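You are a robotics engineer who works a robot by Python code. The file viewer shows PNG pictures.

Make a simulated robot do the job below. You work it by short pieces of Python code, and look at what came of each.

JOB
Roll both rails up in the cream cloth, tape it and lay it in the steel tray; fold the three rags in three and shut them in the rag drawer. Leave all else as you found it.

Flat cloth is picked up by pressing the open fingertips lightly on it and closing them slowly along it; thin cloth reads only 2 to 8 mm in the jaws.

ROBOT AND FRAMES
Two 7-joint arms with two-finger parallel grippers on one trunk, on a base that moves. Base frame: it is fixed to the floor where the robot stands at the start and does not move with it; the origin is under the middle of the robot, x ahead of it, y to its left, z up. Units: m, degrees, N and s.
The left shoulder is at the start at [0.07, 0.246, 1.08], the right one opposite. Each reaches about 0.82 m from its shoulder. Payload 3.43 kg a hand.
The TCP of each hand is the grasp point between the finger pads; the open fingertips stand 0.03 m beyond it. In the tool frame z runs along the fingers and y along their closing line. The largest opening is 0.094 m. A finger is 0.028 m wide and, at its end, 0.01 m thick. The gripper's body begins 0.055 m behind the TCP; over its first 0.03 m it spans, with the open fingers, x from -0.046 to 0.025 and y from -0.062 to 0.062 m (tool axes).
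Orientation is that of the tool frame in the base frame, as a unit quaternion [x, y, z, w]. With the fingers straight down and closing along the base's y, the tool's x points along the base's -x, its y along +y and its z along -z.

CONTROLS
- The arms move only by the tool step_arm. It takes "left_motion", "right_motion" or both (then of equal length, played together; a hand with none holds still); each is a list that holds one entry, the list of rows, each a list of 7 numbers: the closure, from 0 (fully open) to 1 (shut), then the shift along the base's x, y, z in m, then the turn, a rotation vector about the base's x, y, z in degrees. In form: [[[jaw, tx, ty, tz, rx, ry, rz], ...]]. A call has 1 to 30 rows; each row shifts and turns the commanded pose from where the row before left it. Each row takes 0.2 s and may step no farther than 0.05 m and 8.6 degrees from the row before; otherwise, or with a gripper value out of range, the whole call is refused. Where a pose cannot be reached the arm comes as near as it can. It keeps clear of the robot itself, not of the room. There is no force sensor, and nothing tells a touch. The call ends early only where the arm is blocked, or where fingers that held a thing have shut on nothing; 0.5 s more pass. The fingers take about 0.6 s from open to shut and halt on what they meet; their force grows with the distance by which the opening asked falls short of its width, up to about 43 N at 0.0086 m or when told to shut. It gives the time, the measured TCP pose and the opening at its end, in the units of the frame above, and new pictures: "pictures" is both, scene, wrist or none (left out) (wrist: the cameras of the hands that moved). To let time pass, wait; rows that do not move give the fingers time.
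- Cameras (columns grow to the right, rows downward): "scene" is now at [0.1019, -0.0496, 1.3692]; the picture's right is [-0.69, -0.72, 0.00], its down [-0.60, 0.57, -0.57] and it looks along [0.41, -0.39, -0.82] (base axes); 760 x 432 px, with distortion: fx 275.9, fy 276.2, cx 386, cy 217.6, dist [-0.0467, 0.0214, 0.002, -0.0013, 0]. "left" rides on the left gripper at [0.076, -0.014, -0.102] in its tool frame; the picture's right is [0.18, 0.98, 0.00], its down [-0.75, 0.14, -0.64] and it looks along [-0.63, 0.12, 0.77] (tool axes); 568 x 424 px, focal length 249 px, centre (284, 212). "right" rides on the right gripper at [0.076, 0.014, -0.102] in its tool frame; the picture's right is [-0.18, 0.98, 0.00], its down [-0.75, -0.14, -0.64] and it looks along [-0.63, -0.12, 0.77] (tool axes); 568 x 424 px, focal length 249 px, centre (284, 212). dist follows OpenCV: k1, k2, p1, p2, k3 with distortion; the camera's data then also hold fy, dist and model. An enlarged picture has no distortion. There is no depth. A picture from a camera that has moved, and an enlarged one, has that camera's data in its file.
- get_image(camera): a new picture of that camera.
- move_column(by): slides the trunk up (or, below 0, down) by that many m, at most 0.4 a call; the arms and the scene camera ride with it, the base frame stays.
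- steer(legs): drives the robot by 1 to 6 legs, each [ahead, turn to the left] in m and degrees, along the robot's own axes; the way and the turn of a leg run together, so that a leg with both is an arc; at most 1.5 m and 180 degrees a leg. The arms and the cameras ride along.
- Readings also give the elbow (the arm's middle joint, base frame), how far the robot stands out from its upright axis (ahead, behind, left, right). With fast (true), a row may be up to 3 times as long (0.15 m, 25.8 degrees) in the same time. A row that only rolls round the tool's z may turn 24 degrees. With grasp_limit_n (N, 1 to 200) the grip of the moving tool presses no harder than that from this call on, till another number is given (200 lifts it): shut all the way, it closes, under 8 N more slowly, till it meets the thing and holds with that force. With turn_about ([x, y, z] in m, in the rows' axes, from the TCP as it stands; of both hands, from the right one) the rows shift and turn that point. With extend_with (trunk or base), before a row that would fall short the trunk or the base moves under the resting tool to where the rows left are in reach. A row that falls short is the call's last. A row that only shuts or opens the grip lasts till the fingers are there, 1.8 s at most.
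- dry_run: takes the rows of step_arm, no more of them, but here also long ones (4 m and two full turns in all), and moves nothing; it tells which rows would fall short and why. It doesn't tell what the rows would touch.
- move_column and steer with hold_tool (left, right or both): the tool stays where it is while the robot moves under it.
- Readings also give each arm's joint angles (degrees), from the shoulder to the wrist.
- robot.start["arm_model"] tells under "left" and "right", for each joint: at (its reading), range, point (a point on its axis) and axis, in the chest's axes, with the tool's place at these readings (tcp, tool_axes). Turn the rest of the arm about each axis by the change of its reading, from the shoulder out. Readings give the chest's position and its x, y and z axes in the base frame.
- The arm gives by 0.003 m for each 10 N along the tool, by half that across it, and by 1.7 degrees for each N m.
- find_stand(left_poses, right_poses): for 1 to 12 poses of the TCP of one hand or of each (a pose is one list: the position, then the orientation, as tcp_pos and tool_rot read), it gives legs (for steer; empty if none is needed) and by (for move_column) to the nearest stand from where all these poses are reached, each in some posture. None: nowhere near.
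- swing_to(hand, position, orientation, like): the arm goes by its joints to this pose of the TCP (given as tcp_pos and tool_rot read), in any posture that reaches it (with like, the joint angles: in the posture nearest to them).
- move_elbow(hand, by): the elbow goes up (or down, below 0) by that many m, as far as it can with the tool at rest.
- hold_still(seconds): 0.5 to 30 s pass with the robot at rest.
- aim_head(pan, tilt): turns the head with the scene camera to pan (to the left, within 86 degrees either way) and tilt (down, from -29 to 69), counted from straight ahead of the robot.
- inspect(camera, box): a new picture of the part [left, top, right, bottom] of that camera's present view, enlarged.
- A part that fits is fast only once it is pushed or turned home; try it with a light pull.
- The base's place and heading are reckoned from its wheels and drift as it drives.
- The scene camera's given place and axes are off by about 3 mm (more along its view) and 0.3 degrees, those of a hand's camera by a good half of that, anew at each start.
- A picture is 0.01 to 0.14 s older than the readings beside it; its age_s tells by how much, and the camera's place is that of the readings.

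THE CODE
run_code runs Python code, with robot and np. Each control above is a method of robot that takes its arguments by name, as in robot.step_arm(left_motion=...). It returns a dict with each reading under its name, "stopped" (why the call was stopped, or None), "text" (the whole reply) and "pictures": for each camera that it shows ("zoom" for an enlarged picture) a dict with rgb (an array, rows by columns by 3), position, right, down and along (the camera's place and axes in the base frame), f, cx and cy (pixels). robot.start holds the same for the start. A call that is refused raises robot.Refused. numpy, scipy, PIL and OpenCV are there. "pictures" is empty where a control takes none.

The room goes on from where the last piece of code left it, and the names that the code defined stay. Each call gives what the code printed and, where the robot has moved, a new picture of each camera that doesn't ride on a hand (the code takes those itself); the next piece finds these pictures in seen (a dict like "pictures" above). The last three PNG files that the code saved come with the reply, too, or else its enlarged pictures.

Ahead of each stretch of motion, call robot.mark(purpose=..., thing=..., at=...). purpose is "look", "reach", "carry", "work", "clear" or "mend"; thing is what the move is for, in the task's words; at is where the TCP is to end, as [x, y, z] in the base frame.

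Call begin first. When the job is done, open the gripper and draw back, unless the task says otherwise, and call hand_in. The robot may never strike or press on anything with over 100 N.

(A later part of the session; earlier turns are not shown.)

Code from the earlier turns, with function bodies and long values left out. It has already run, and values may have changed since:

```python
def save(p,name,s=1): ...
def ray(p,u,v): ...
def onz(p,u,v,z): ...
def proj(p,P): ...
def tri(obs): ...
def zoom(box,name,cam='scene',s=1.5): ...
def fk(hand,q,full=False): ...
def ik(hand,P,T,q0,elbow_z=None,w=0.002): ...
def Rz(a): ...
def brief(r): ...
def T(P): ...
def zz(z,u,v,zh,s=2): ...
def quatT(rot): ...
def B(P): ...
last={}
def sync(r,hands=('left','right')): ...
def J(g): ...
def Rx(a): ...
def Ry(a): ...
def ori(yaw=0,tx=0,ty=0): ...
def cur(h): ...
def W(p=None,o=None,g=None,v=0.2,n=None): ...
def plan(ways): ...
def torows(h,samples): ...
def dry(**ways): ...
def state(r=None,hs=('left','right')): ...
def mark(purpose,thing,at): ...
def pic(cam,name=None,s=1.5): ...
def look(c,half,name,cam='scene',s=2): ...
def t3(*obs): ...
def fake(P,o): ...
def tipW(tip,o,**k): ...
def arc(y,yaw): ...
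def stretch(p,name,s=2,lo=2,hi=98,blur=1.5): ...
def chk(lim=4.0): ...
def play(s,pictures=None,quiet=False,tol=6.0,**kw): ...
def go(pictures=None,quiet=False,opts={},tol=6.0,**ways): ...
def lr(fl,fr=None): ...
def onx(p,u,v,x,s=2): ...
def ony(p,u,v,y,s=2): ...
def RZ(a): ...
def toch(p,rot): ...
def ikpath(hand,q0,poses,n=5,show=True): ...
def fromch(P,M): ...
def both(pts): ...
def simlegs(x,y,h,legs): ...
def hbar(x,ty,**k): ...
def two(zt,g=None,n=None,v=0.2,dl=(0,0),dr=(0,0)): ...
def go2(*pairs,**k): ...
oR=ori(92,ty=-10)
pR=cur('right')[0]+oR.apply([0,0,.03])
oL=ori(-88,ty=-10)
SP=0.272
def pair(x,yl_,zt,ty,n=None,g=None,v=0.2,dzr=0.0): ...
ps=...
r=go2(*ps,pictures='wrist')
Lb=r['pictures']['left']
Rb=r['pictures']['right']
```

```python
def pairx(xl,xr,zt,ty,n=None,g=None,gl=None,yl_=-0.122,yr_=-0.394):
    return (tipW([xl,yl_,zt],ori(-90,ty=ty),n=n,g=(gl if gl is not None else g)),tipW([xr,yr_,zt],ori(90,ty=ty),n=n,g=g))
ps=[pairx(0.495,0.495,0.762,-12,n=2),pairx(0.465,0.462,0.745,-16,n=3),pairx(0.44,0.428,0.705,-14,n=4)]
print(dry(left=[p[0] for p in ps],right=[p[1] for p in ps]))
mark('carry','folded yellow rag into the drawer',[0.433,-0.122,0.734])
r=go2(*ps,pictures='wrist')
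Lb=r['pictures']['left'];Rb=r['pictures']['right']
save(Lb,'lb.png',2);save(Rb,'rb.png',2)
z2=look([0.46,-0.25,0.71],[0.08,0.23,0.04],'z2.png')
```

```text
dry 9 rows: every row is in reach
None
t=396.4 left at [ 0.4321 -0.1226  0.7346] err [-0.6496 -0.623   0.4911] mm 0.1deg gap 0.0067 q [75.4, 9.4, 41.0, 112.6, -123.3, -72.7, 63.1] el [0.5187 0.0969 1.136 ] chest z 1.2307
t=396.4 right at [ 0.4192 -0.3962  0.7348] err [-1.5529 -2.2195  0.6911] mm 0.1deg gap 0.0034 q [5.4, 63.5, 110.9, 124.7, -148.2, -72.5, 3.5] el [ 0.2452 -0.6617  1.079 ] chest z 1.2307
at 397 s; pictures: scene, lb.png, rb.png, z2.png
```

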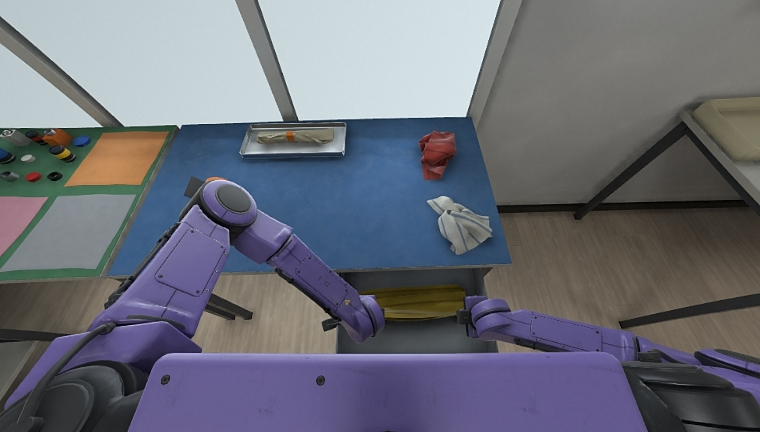

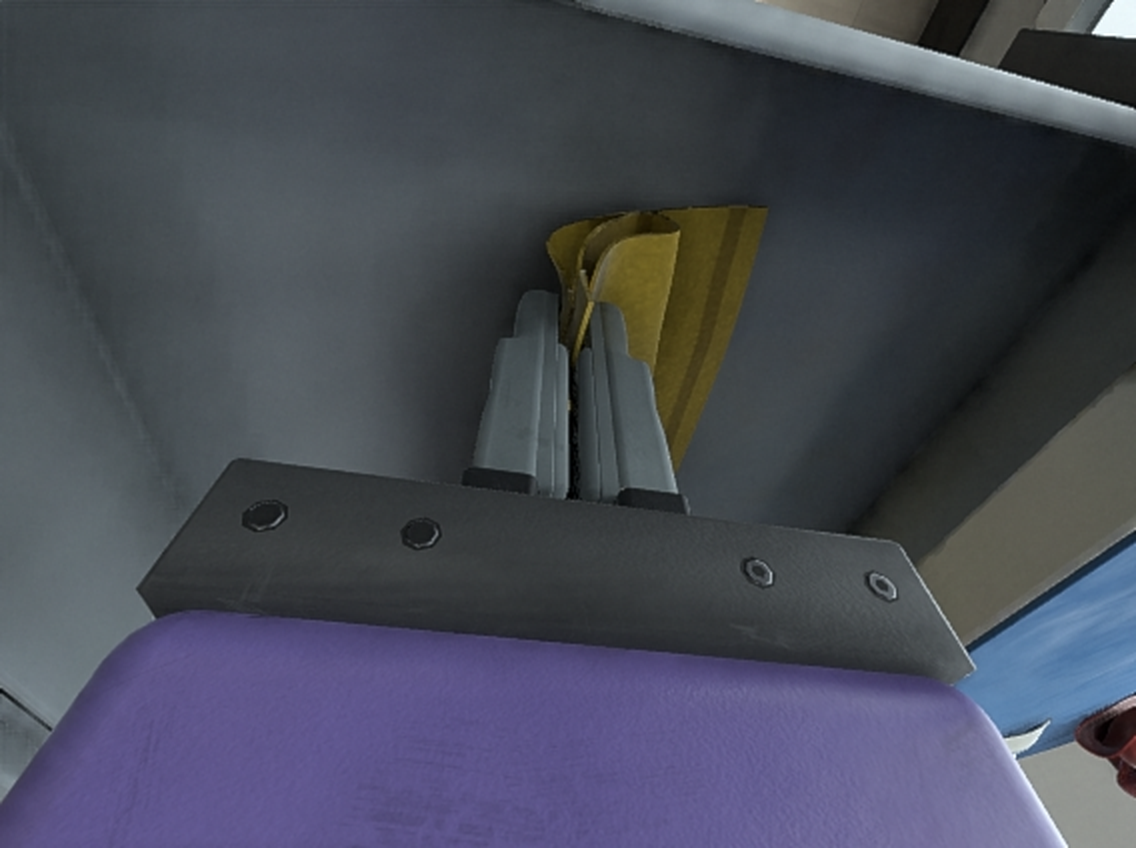

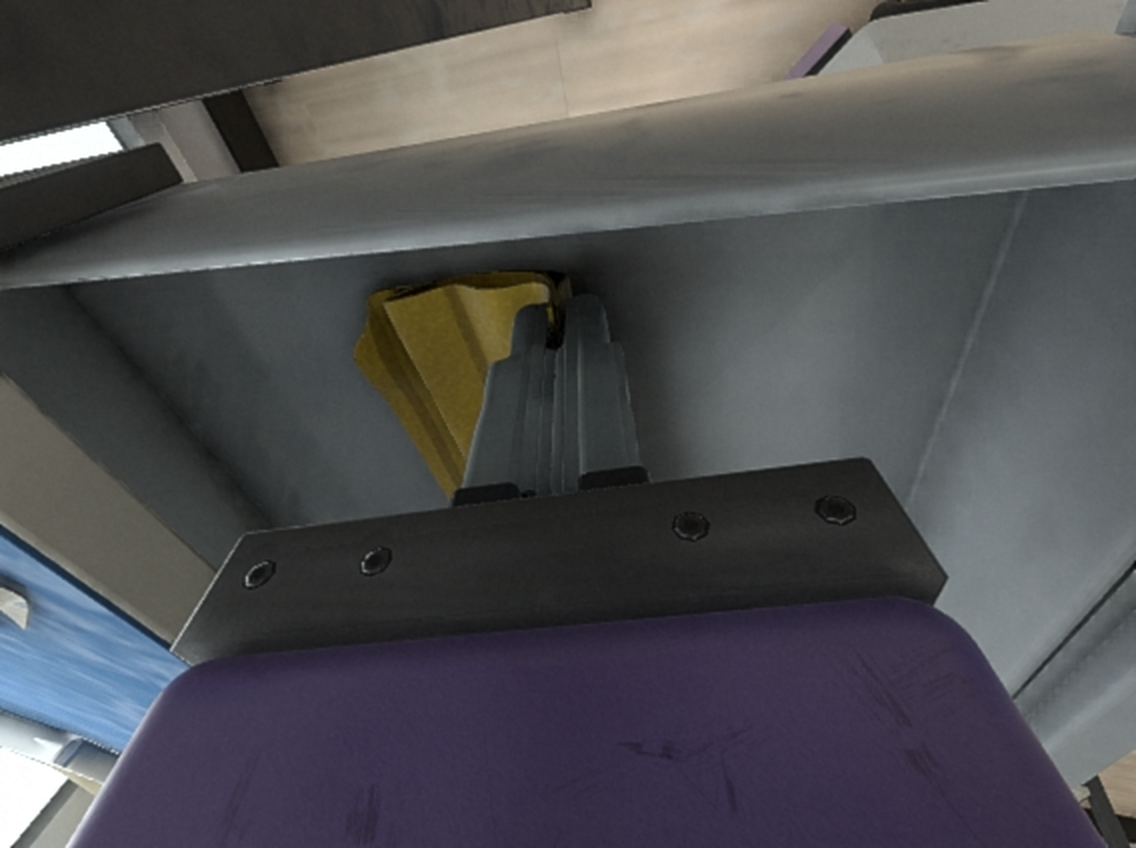

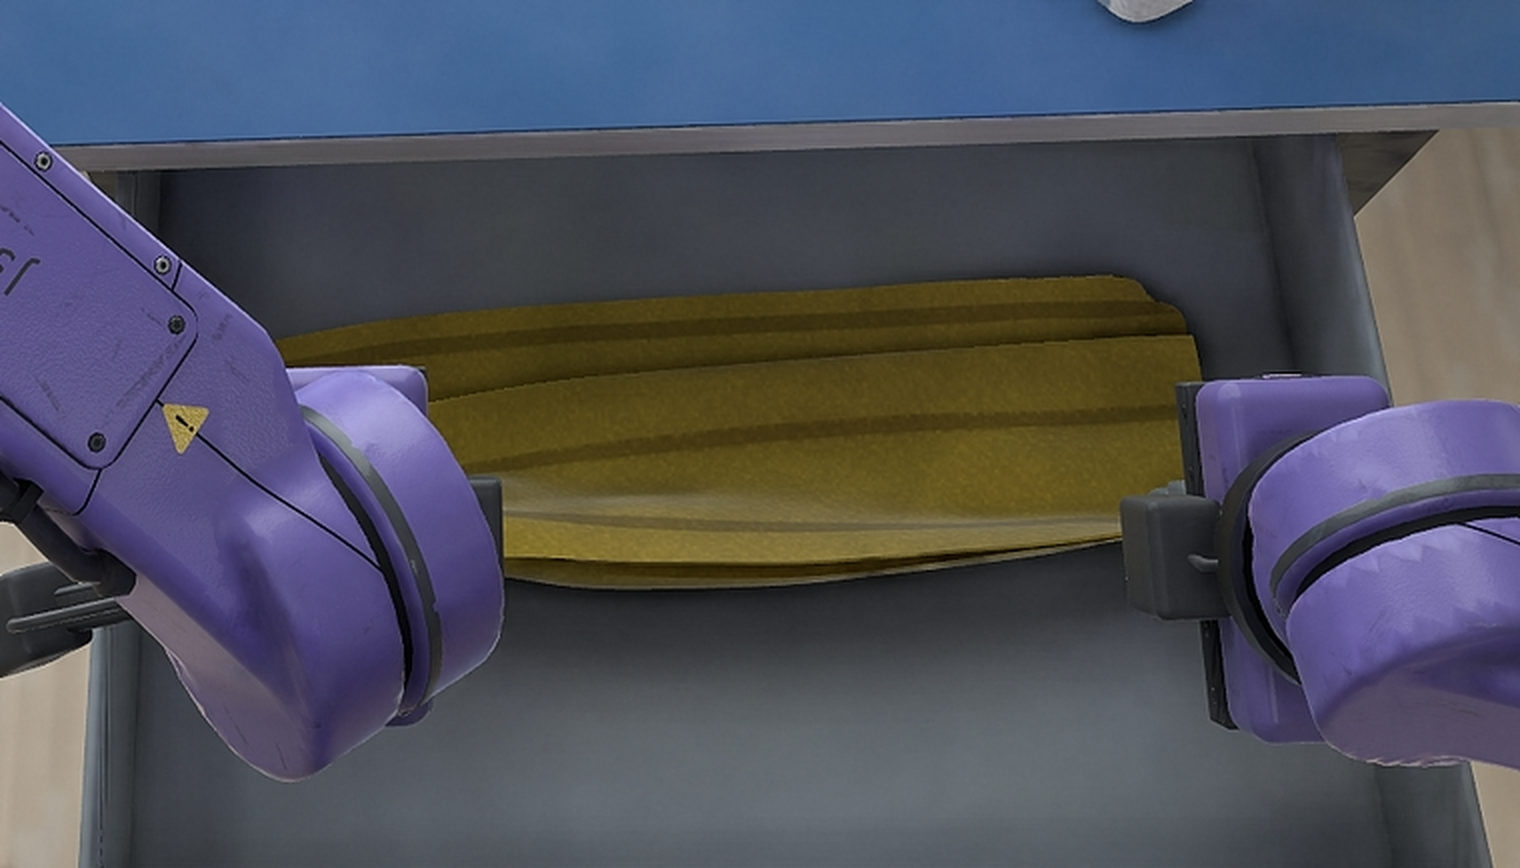

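```python
ps=[pairx(0.445,0.428,0.695,-10,n=2),pairx(0.419,0.41,0.695,-8,n=6,g=0.04,gl=0.056),pairx(0.412,0.404,0.735,-5,n=3)]
print(dry(left=[p[0] for p in ps],right=[p[1] for p in ps]))
mark('clear','folded yellow rag',[0.41,-0.122,0.765])
r=go2(*ps,pictures='wrist')
Lb=r['pictures']['left'];Rb=r['pictures']['right']
save(Lb,'lb.png',2);save(Rb,'rb.png',2)
z2=look([0.46,-0.25,0.71],[0.08,0.23,0.04],'z2.png')
```

```text
dry 11 rows: every row is in reach
None
t=399.3 left at [ 0.4088 -0.1225  0.7648] err [-0.5769 -0.4715 -0.0858] mm 0.1deg gap 0.0565 q [80.1, 11.6, 43.2, 118.4, -113.9, -68.0, 56.3] el [0.5238 0.1078 1.161 ] chest z 1.231
t=399.3 right at [ 0.3999 -0.3957  0.7658] err [-1.5126 -1.7378  0.9142] mm 0.2deg gap 0.0399 q [8.0, 66.7, 112.2, 130.6, -132.0, -80.6, 1.9] el [ 0.2499 -0.6708  1.094 ] chest z 1.231
at 399 s; pictures: scene, lb.png, rb.png, z2.png
```

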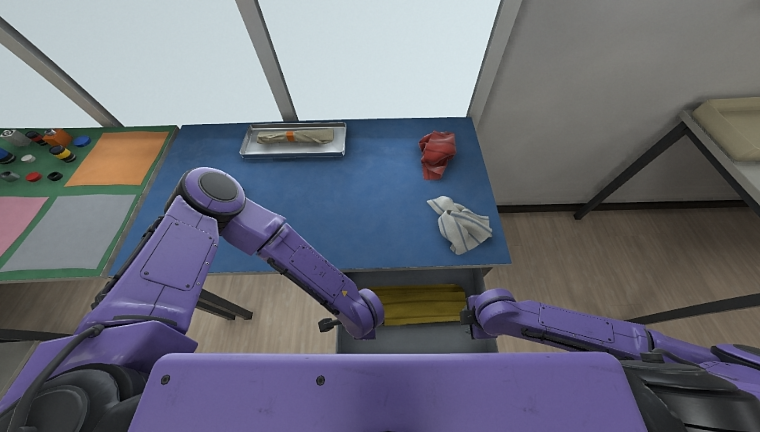

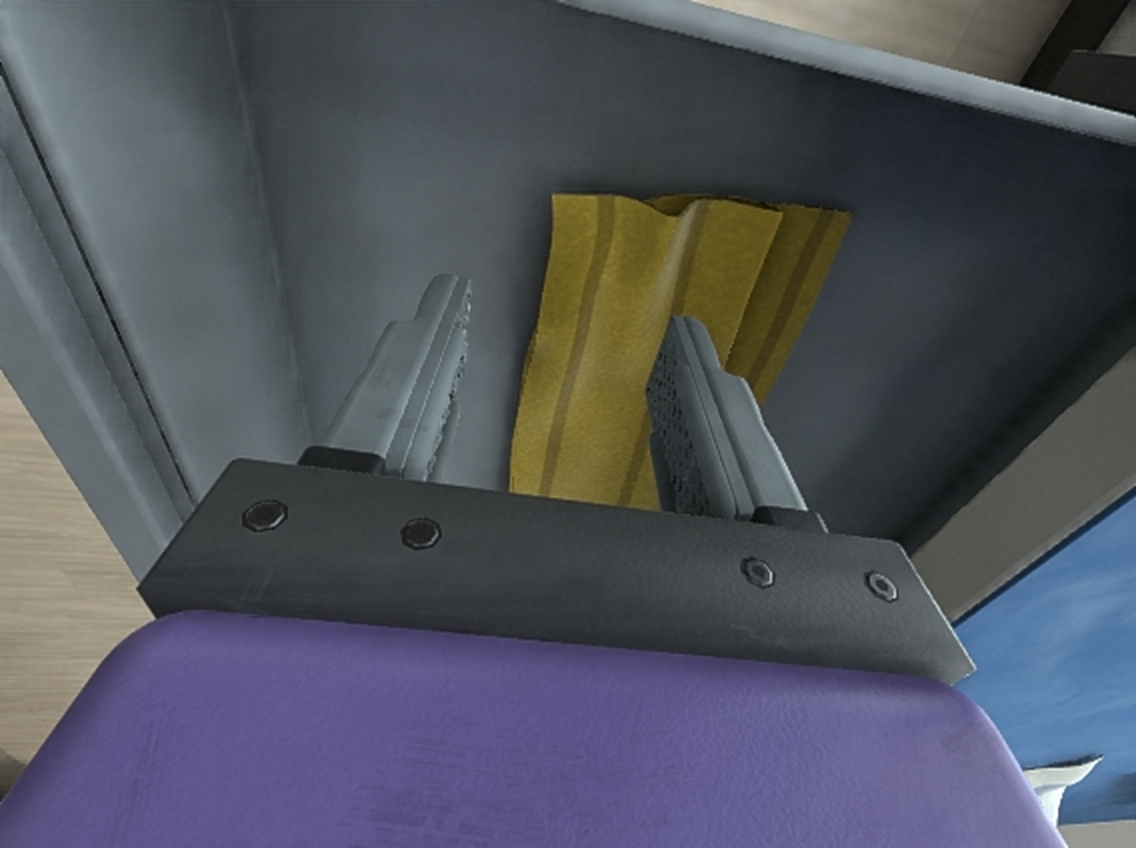

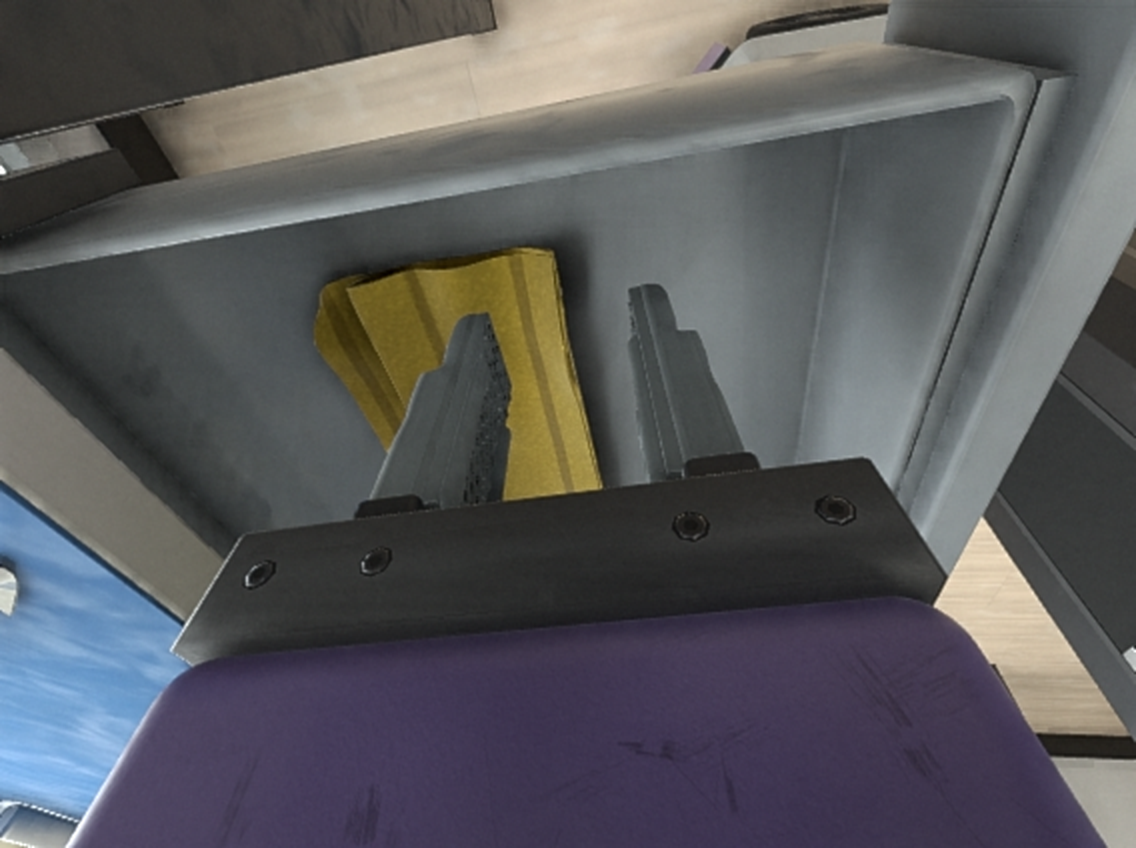

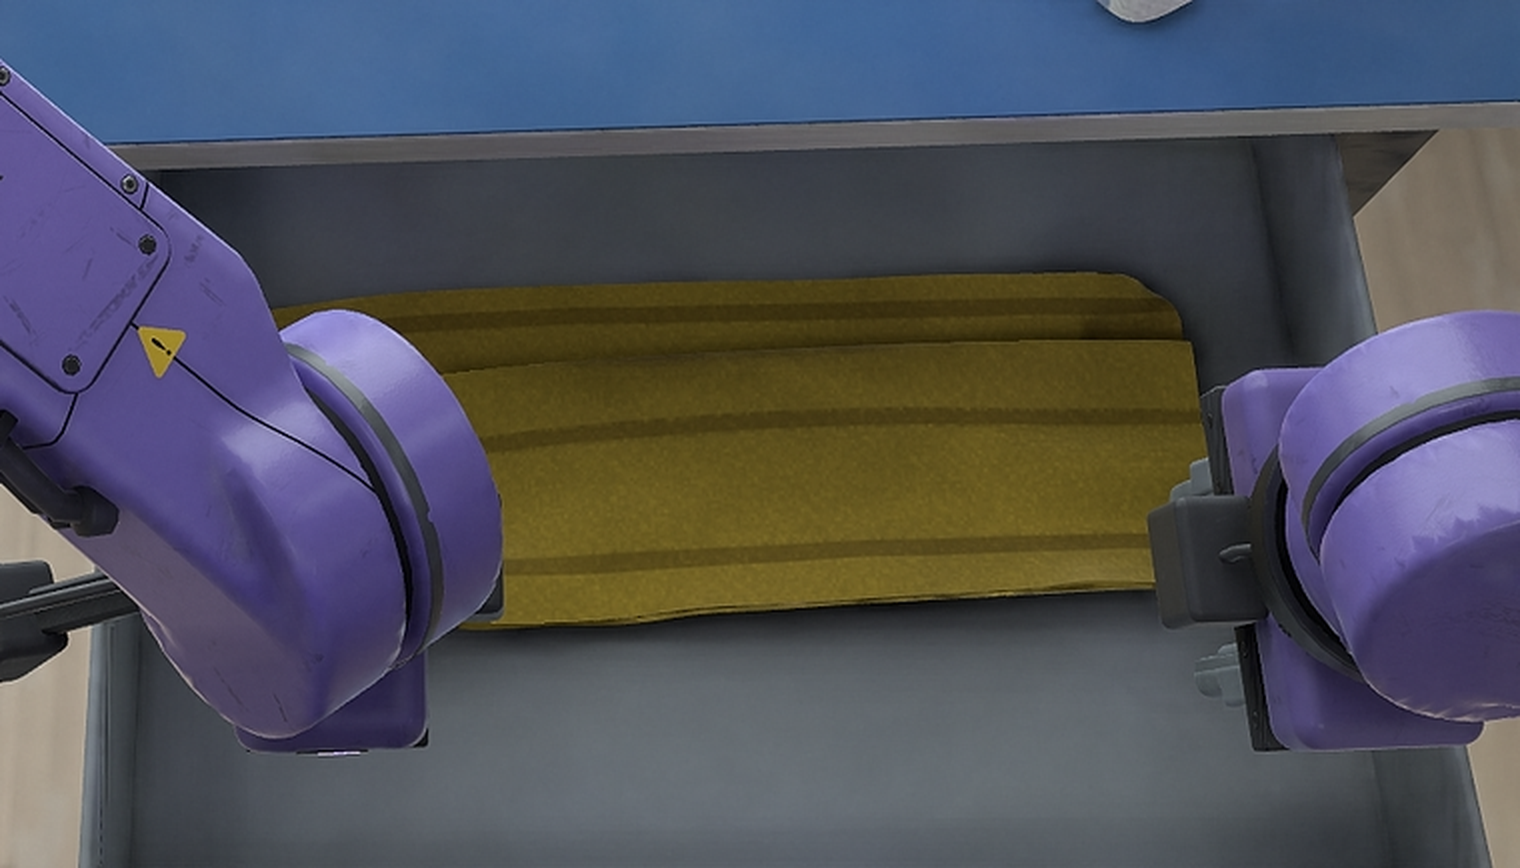

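```python
print('L',[np.round(zz(Lb,u,v,h),3) for u,v,h in ((553,195,0.695),(782,211,0.692),(852,212,0.689))])
print('R',[np.round(zz(Rb,u,v,h),3) for u,v,h in ((553,250,0.696),(348,290,0.693),(315,338,0.689))])
print('mid',[np.round(zz(z2,u,v,h),3) for u,v,h in ((520,629,0.693),(520,367,0.693),(520,288,0.689),(800,607,0.693),(800,348,0.693),(800,280,0.689),(1100,590,0.693),(1100,340,0.693),(1100,272,0.689))])
z=look([0.68,-0.39,0.82],[0.11,0.12,0.02],'z1.png')
z3=look([0.92,-0.37,0.82],[0.11,0.10,0.02],'z3.png')
```

```text
L [array([ 0.404, -0.092,  0.695]), array([ 0.484, -0.085,  0.692]), array([ 0.512, -0.082,  0.689])]
R [array([ 0.41 , -0.408,  0.696]), array([ 0.494, -0.404,  0.693]), array([ 0.523, -0.383,  0.689])]
mid [array([ 0.405, -0.175,  0.693]), array([ 0.49 , -0.178,  0.693]), array([ 0.519, -0.179,  0.689]), array([ 0.409, -0.268,  0.693]), array([ 0.494, -0.276,  0.693]), array([ 0.519, -0.278,  0.689]), array([ 0.411, -0.368,  0.693]), array([ 0.493, -0.38 ,  0.693]), array([ 0.518, -0.385,  0.689])]
at 399 s; pictures: z1.png, z3.png
```

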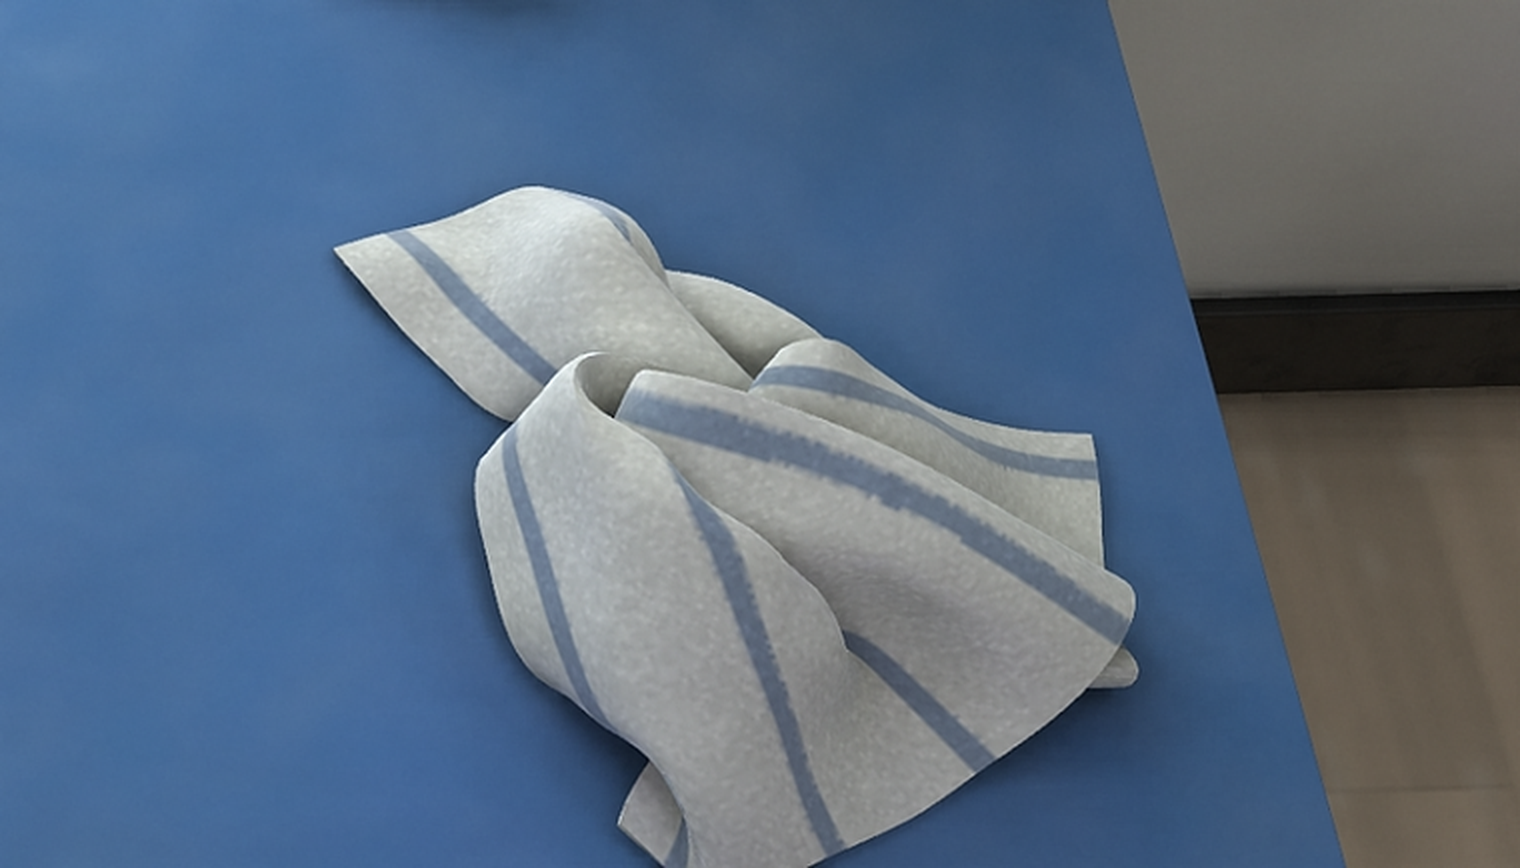

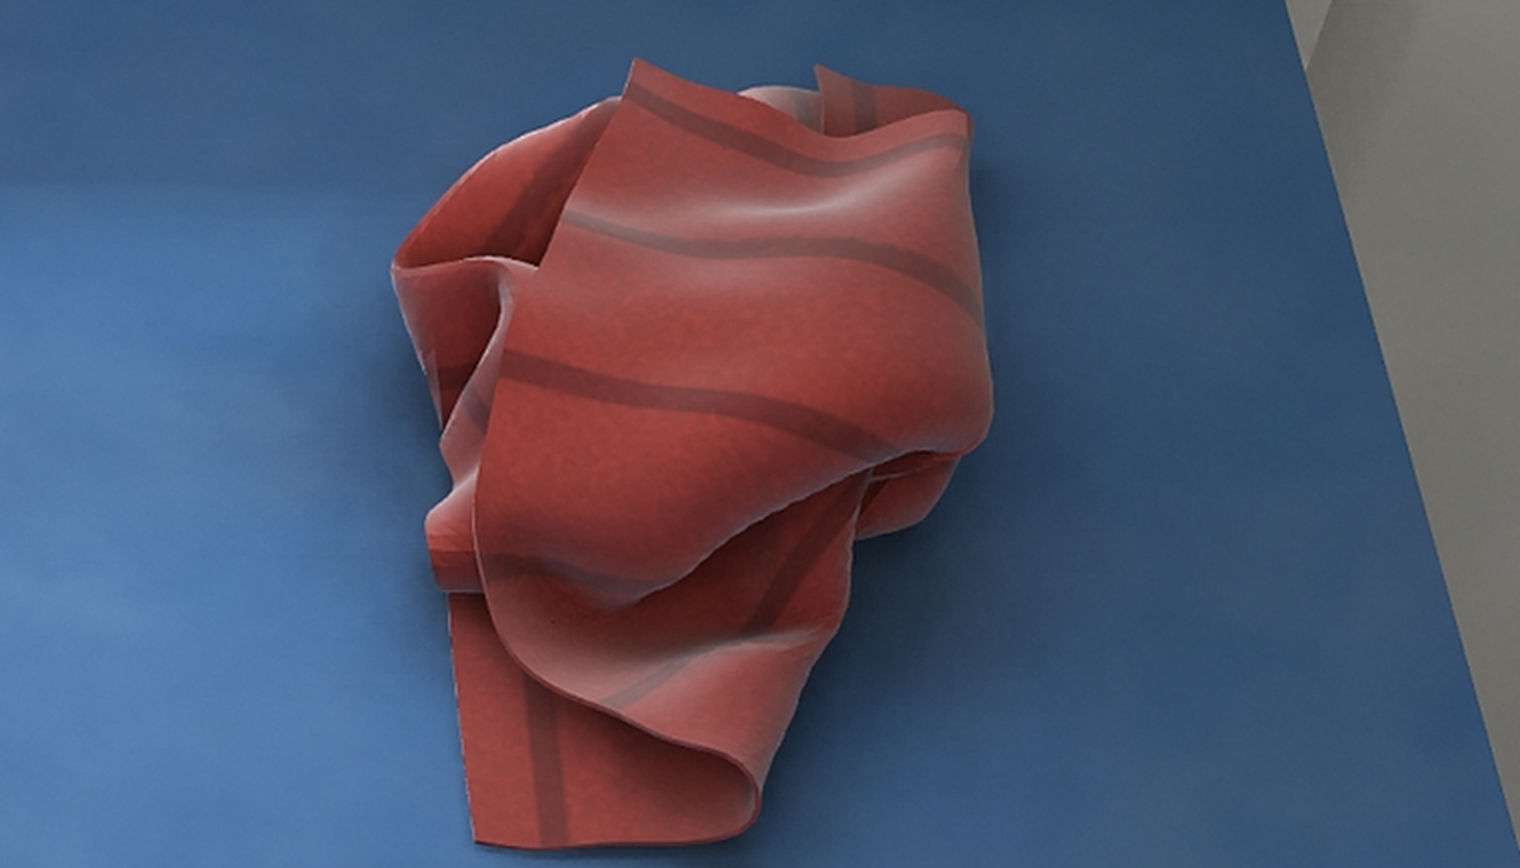

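```python
A=zz(z,335,248,0.803); e1=zz(z,440,218,0.808)-A; b1=zz(z,440,370,0.802)-A
print(A,np.degrees(np.arctan2(e1[1],e1[0])),np.degrees(np.arctan2(b1[1],b1[0])))
ol=RZ(-60)*ori(0,ty=-45)
wr=[tipW([0.46,-0.385,0.82],ori(85,ty=0),n=4),tipW([0.58,-0.36,0.90],ori(30),g=0.02,n=7),tipW([A[0]-0.012,A[1]-0.016,0.86],ori(-55),n=10)]
wl=[tipW([0.46,-0.11,0.82],ori(-90,ty=0),n=4),tipW([0.55,-0.06,0.91],ori(-85,ty=-5),g=0.04,n=7),tipW([0.66,-0.04,0.98],ol,n=10)]
print(dry(left=wl,right=wr))
q=ikpath('left',last['left_joint angles'],[([0.41,-0.12,0.735],ori(-90)),([0.55,-0.06,0.91],ori(-85,ty=-5)),([0.66,-0.04,0.98],ol)],n=3)
```

```text
[ 0.7473 -0.31    0.803 ] -79.39255938111256 -148.23242282397766
dry 22 rows: every row is in reach
None
[ 0.457 -0.1    0.793] [  91.   22.   47.  124. -100.  -65.   42.] 0.0 [ 0.35  0.33 -0.01]
[ 0.503 -0.08   0.852] [101.  30.  49. 127. -90. -67.  33.] 0.0 [0.33 0.37 0.03]
[ 0.55 -0.06  0.91] [110.  38.  52. 127. -79. -71.  24.] 0.0 [0.31 0.4  0.06]
[ 0.587 -0.053  0.933] [109.  52.  54. 128. -83. -60.  16.] 0.0 [0.26 0.46 0.05]
[ 0.623 -0.047  0.957] [107.  63.  56. 126. -84. -46.   8.] 0.0 [0.22 0.49 0.03]
[ 0.66 -0.04  0.98] [103.  70.  59. 123. -81. -31.  -3.] 0.0 [0.19 0.51 0.01]
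at 399 s; pictures: scene
```

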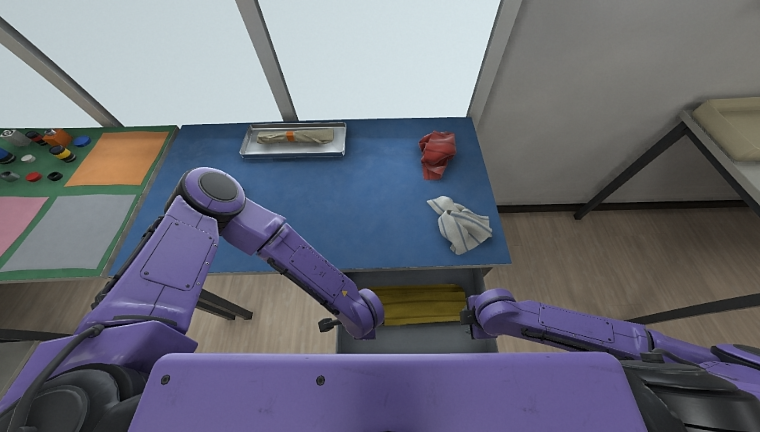

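```python
mark('reach','white rag, corner',[A[0]-0.012,A[1]-0.016,0.89])
r=go(left=wl,right=wr,pictures='wrist')
Rb=r['pictures']['right'];save(Rb,'rb.png',2)
z2=look([0.46,-0.25,0.70],[0.08,0.21,0.02],'z2.png')
```

```text
t=404.3 left at [ 0.65   -0.0216  1.0012] err [ 0.5733  0.0234 -0.0132] mm 0.2deg gap 0.0395 q [105.1, 69.2, 56.4, 123.0, -81.0, -30.3, -2.4] el [0.3777 0.3359 1.248 ] chest z 1.2312
t=404.3 right at [ 0.7346 -0.3265  0.8905] err [-0.6625 -0.5419  0.5   ] mm 0.7deg gap 0.0199 q [54.8, 23.8, 119.5, 73.1, -86.7, -113.4, 130.6] el [ 0.4584 -0.5148  1.085 ] chest z 1.2312
at 404 s; pictures: scene, rb.png, z2.png
```

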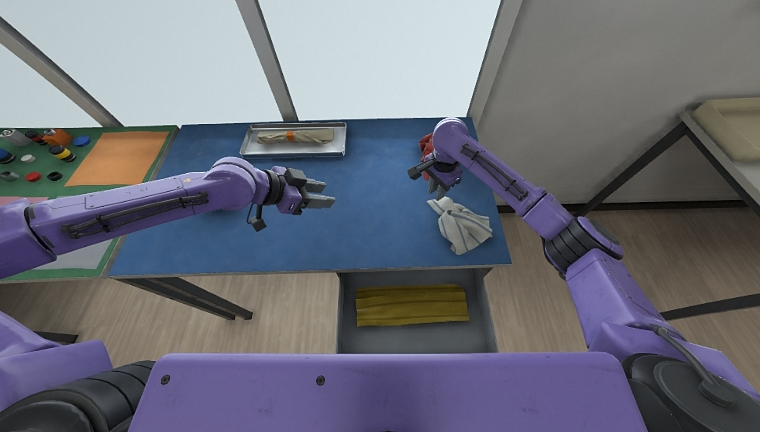

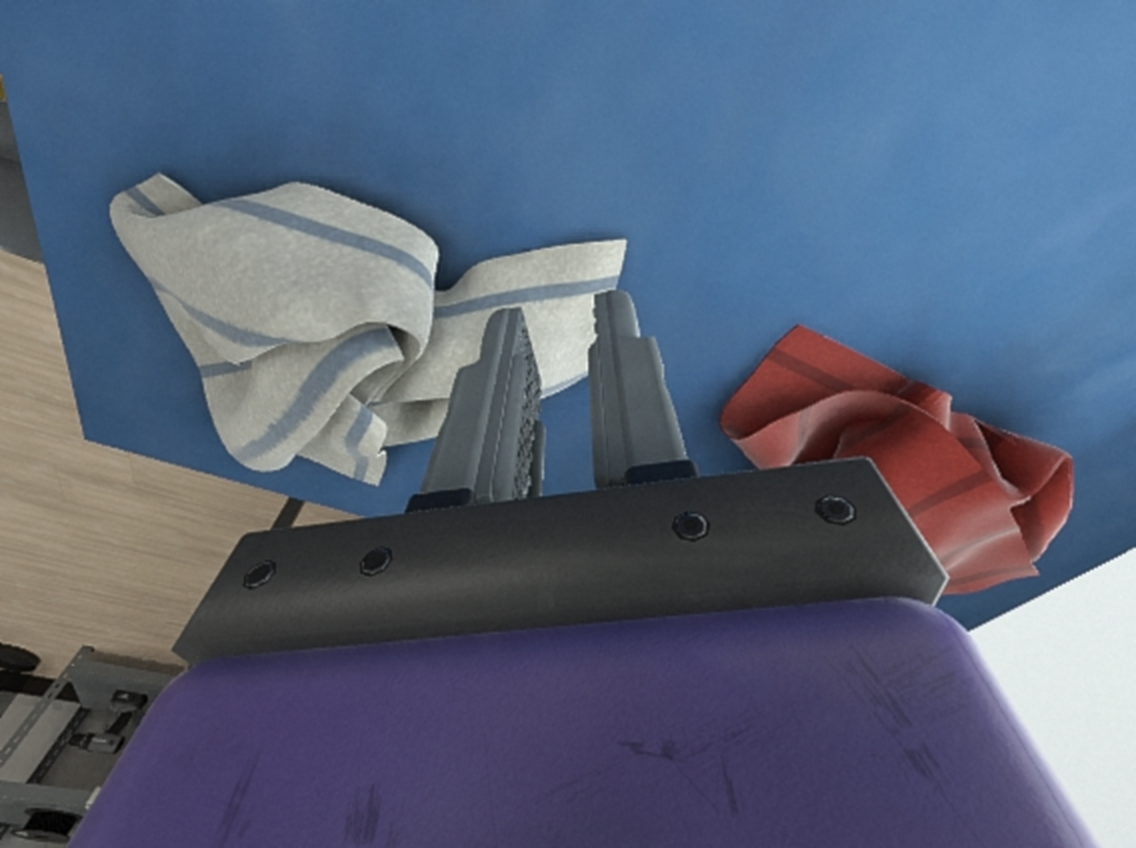

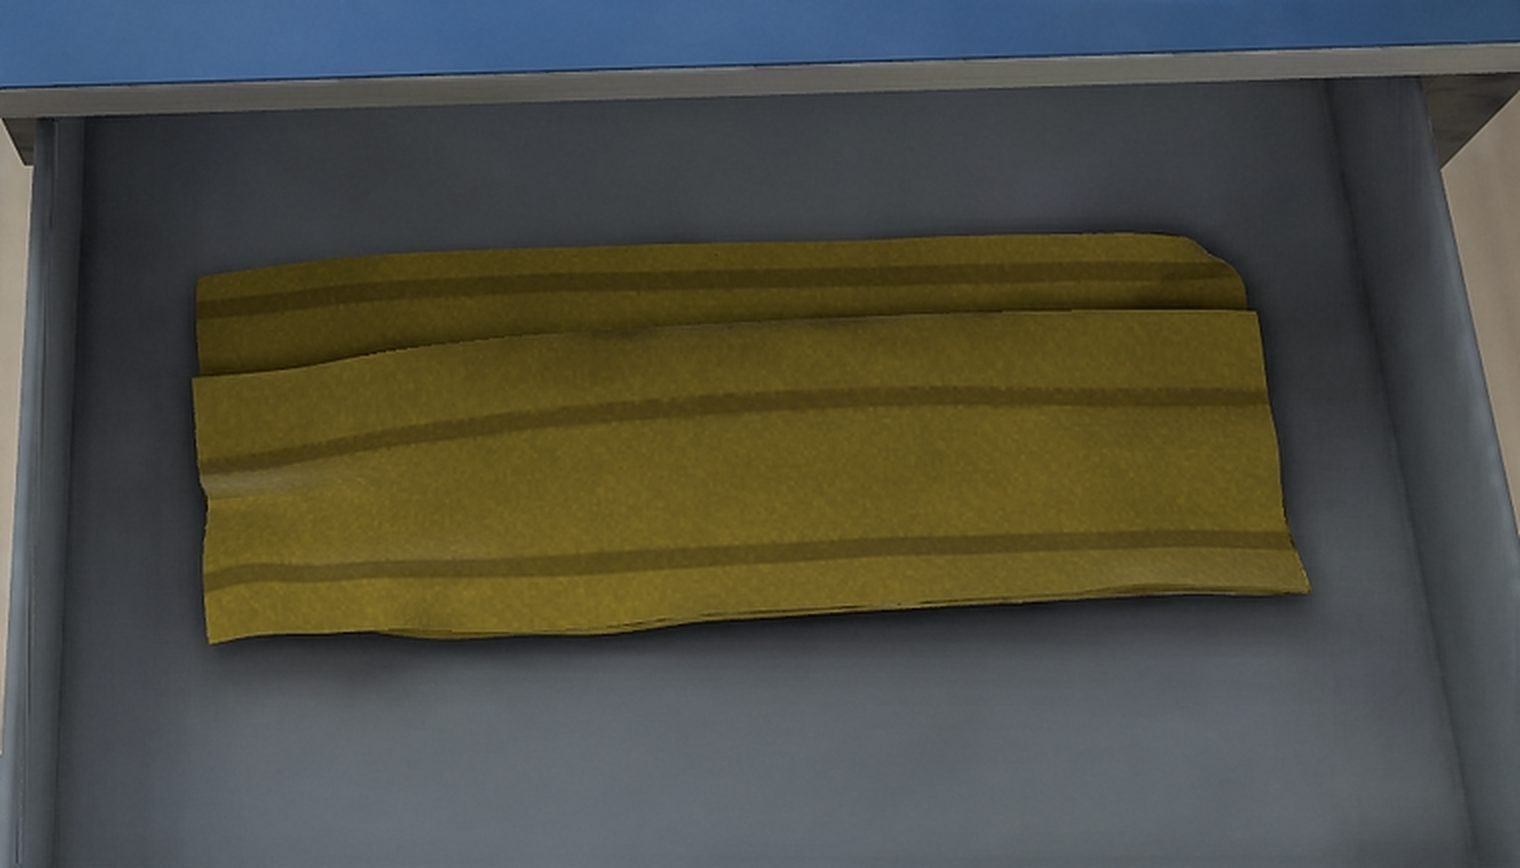

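```python
A,e=t3((z,335,248),(Rb,627,240)); print(A,e)
print('stripe end',t3((z,397,232),(Rb,620,283)),'edge',zz(Rb,560,243,0.803),zz(Rb,500,256,0.803),zz(Rb,627,240,0.803))
A=zz(Rb,627,240,0.803); bv=zz(Rb,545,245,0.803)-A; bv/=np.linalg.norm(bv); ev=np.array([-bv[1],bv[0],0]); 
yw=np.degrees(np.arctan2(ev[1],ev[0])); print(bv,ev,yw)
G=0.021
c=A+bv*(0.004+G/2)+ev*0.013; o=ori(yw)
r=go(right=[tipW([c[0],c[1],0.82],o,g=G,v=0.15),tipW([c[0],c[1],0.7995],o,v=0.06)],pictures='wrist')
save(r['pictures']['right'],'rb.png',2)
```

```text
[ 0.7542 -0.3115  0.792 ] [0.0006, 0.0006]
stripe end (array([ 0.761 , -0.3294,  0.7887]), [0.0, 0.0]) edge [ 0.7286 -0.3195  0.803 ] [ 0.7094 -0.3338  0.803 ] [ 0.7514 -0.3078  0.803 ]
[-0.8826 -0.4702  0.    ] [ 0.4702 -0.8826  0.    ] -61.95226995665985
t=405.5 right at [ 0.7439 -0.3273  0.8316] err [-0.7427 -1.1941  2.1   ] mm 0.4deg gap 0.0202 q [52.6, 19.5, 117.8, 62.5, -94.8, -102.4, 128.2] el [ 0.4576 -0.4942  1.071 ] chest z 1.2309
at 406 s; pictures: scene, rb.png
```

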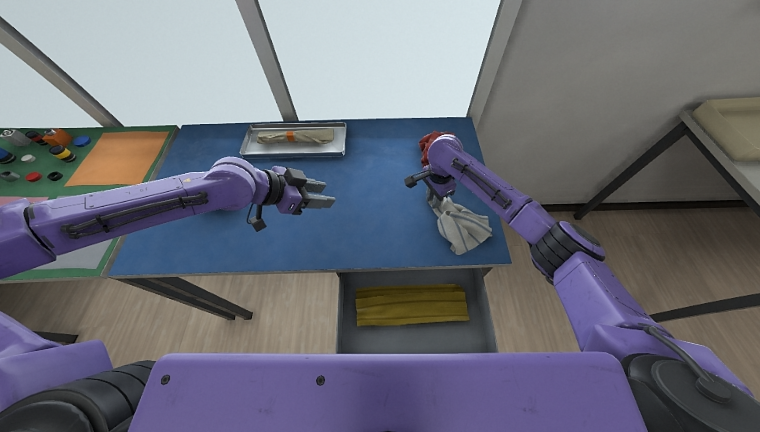

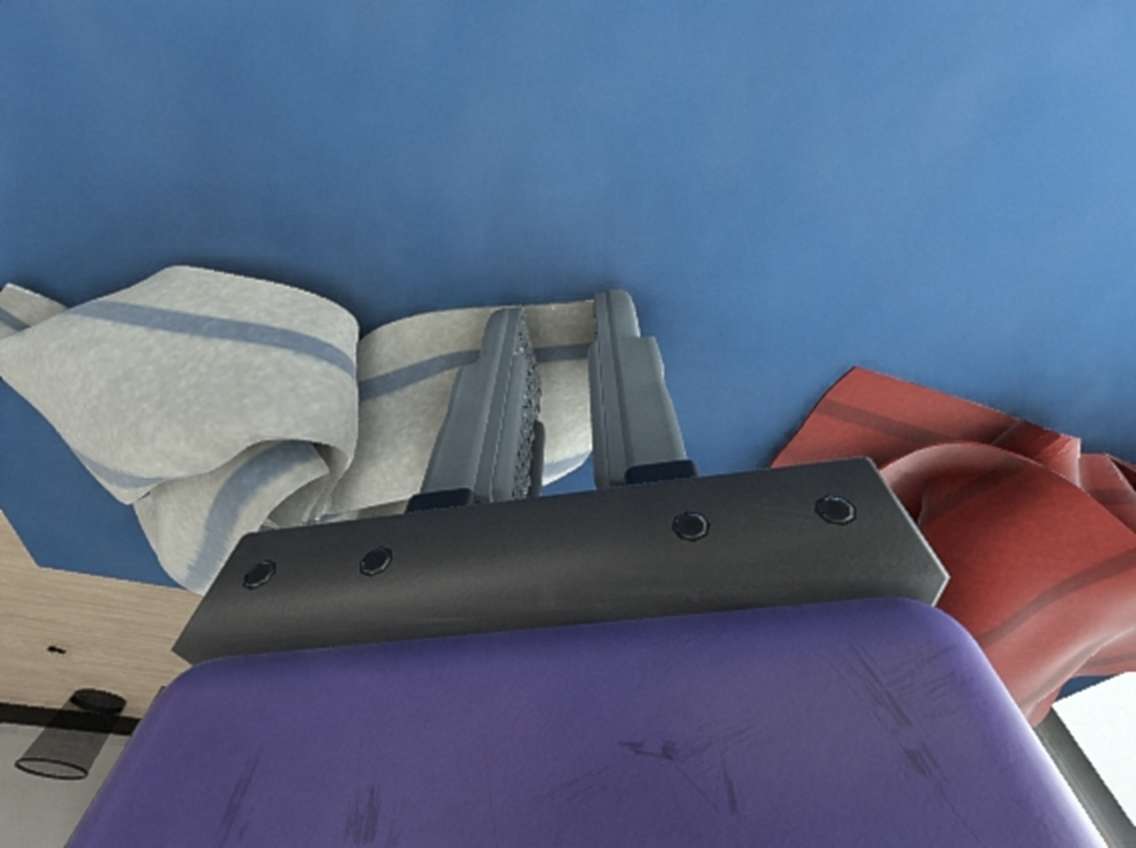

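```python
c2=c+bv*0.008
mark('work','white rag, corner',[c2[0],c2[1],0.83])
r=go(right=[tipW([c2[0],c2[1],0.7995],o,g=0.0,n=5),tipW([c2[0],c2[1],0.8003],o,g=0.0,n=2)],pictures='wrist',opts=dict(grasp_limit_n=35))
save(r['pictures']['right'],'ra.png',2)
mark('carry','white rag',[0.72,-0.27,1.23])
r=go(right=[tipW([c2[0]-0.005,c2[1]-0.003,0.86],o,n=3)],pictures='wrist')
save(r['pictures']['right'],'rb.png',2)
wr=[tipW([0.72,-0.34,1.02],ori(-10),n=7),tipW([0.73,-0.31,1.16],ori(70,ty=-10),n=9),tipW([0.73,-0.26,1.20],ori(150,ty=-15),n=9)]
print(dry(right=wr))
```

```text
t=407.0 right at [ 0.7366 -0.3312  0.8314] err [-0.9761 -1.3439  1.1   ] mm 0.4deg gap 0.0006 q [51.8, 21.5, 117.5, 65.6, -94.3, -102.6, 129.4] el [ 0.4529 -0.5029  1.069 ] chest z 1.2308
t=408.1 right at [ 0.7319 -0.3345  0.8911] err [-0.747  -1.6194  1.1   ] mm 0.3deg gap 0.0004 q [54.3, 25.5, 119.8, 75.0, -86.6, -113.3, 137.7] el [ 0.4547 -0.5232  1.083 ] chest z 1.2298
dry 27 rows: every row is in reach
None
at 408 s; pictures: scene, ra.png, rb.png
```

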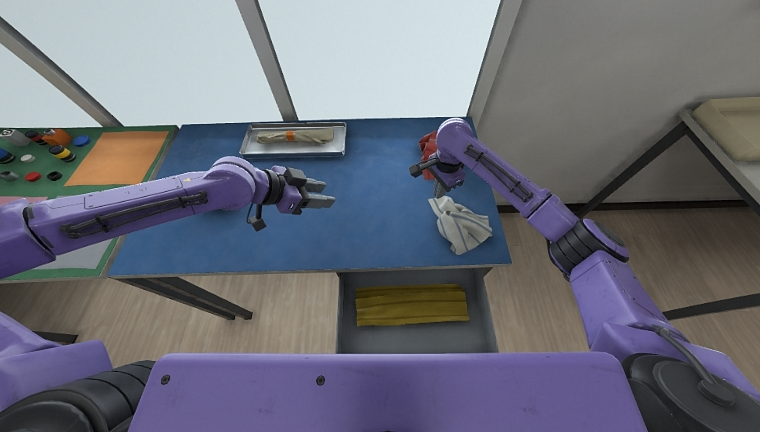

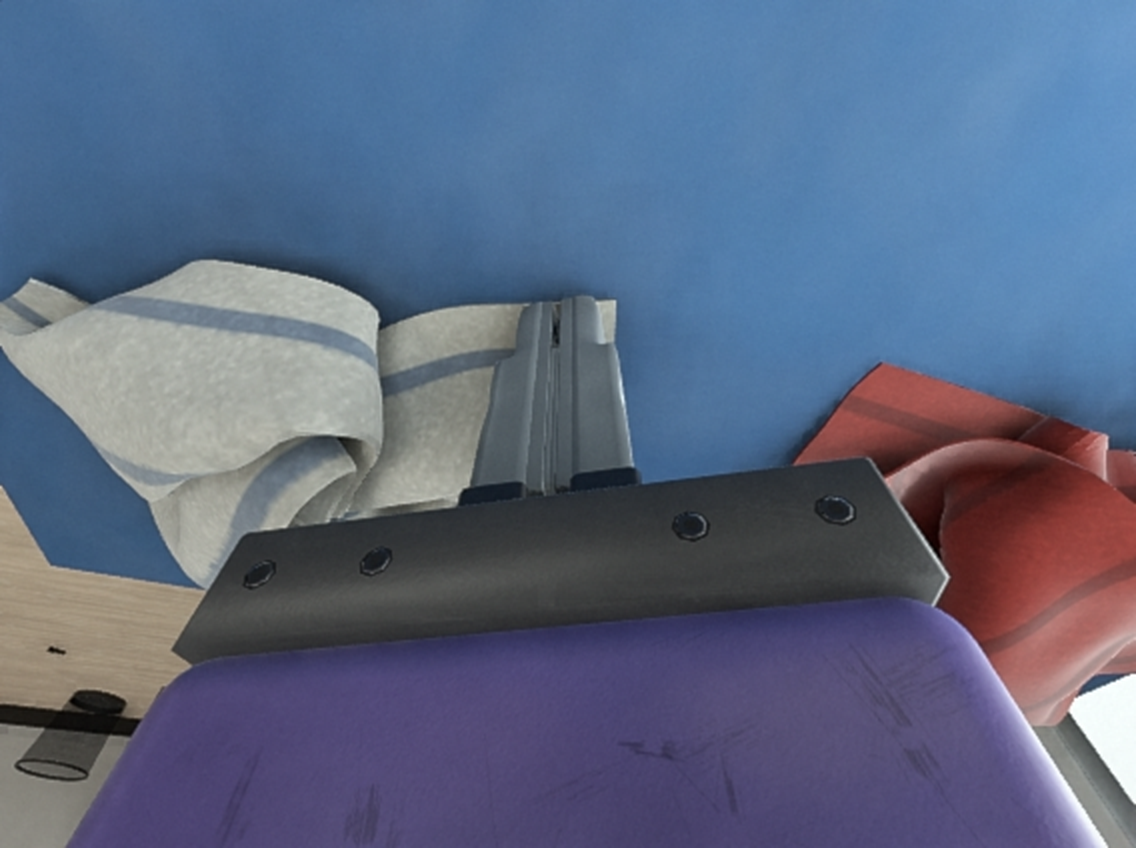

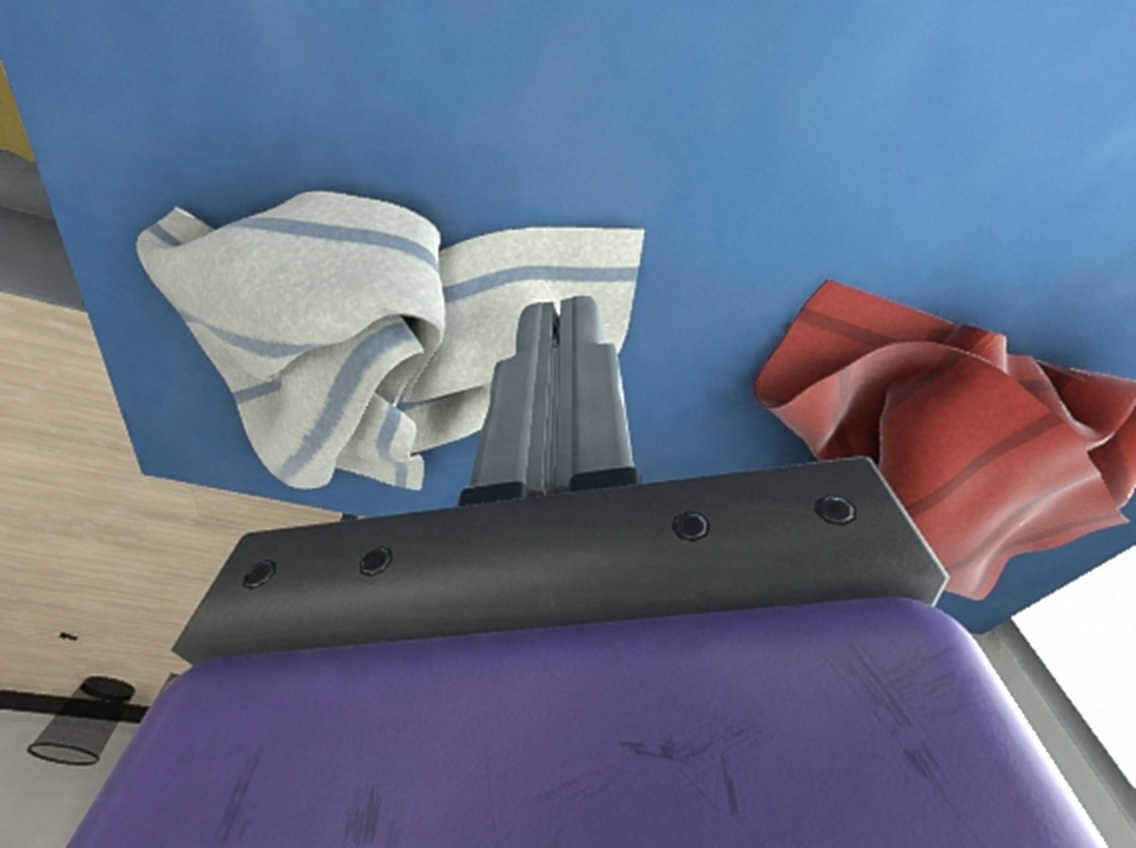

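```python
Rb=r['pictures']['right']
A=zz(Rb,644,229,0.802); bv=zz(Rb,540,228,0.803)-A; bv[2]=0; bv/=np.linalg.norm(bv); ev=np.array([-bv[1],bv[0],0]); yw=np.degrees(np.arctan2(ev[1],ev[0])); print(A,yw)
G=0.032
c=A+bv*(0.007+G/2)+ev*0.013; o=ori(yw)
mark('mend','white rag, corner',[c[0],c[1],0.83])
r=go(right=[tipW([c[0],c[1],0.82],o,g=G,n=3),tipW([c[0],c[1],0.799],o,v=0.06)],pictures='wrist')
save(r['pictures']['right'],'ra.png',2)
c2=c+bv*0.005
r=go(right=[tipW([c2[0],c2[1],0.799],o,g=0.0,n=7),tipW([c2[0],c2[1],0.800],o,g=0.0,n=2)],pictures='wrist')
save(r['pictures']['right'],'rb.png',2)
```

```text
[ 0.7563 -0.3128  0.802 ] -73.77125028647475
t=409.5 right at [ 0.7363 -0.333   0.8324] err [-1.5136 -1.2997  3.4   ] mm 0.3deg gap 0.0315 q [51.7, 21.7, 117.8, 65.8, -94.5, -102.8, 141.1] el [ 0.4522 -0.5041  1.069 ] chest z 1.2307
t=413.7 right at [ 0.7321 -0.334   0.8327] err [-0.8952 -0.9209  2.7   ] mm 0.3deg gap 0.0 q [51.3, 22.9, 117.4, 67.9, -94.1, -102.7, 141.6] el [ 0.4498 -0.51    1.068 ] chest z 1.2305
at 414 s; pictures: scene, ra.png, rb.png
```

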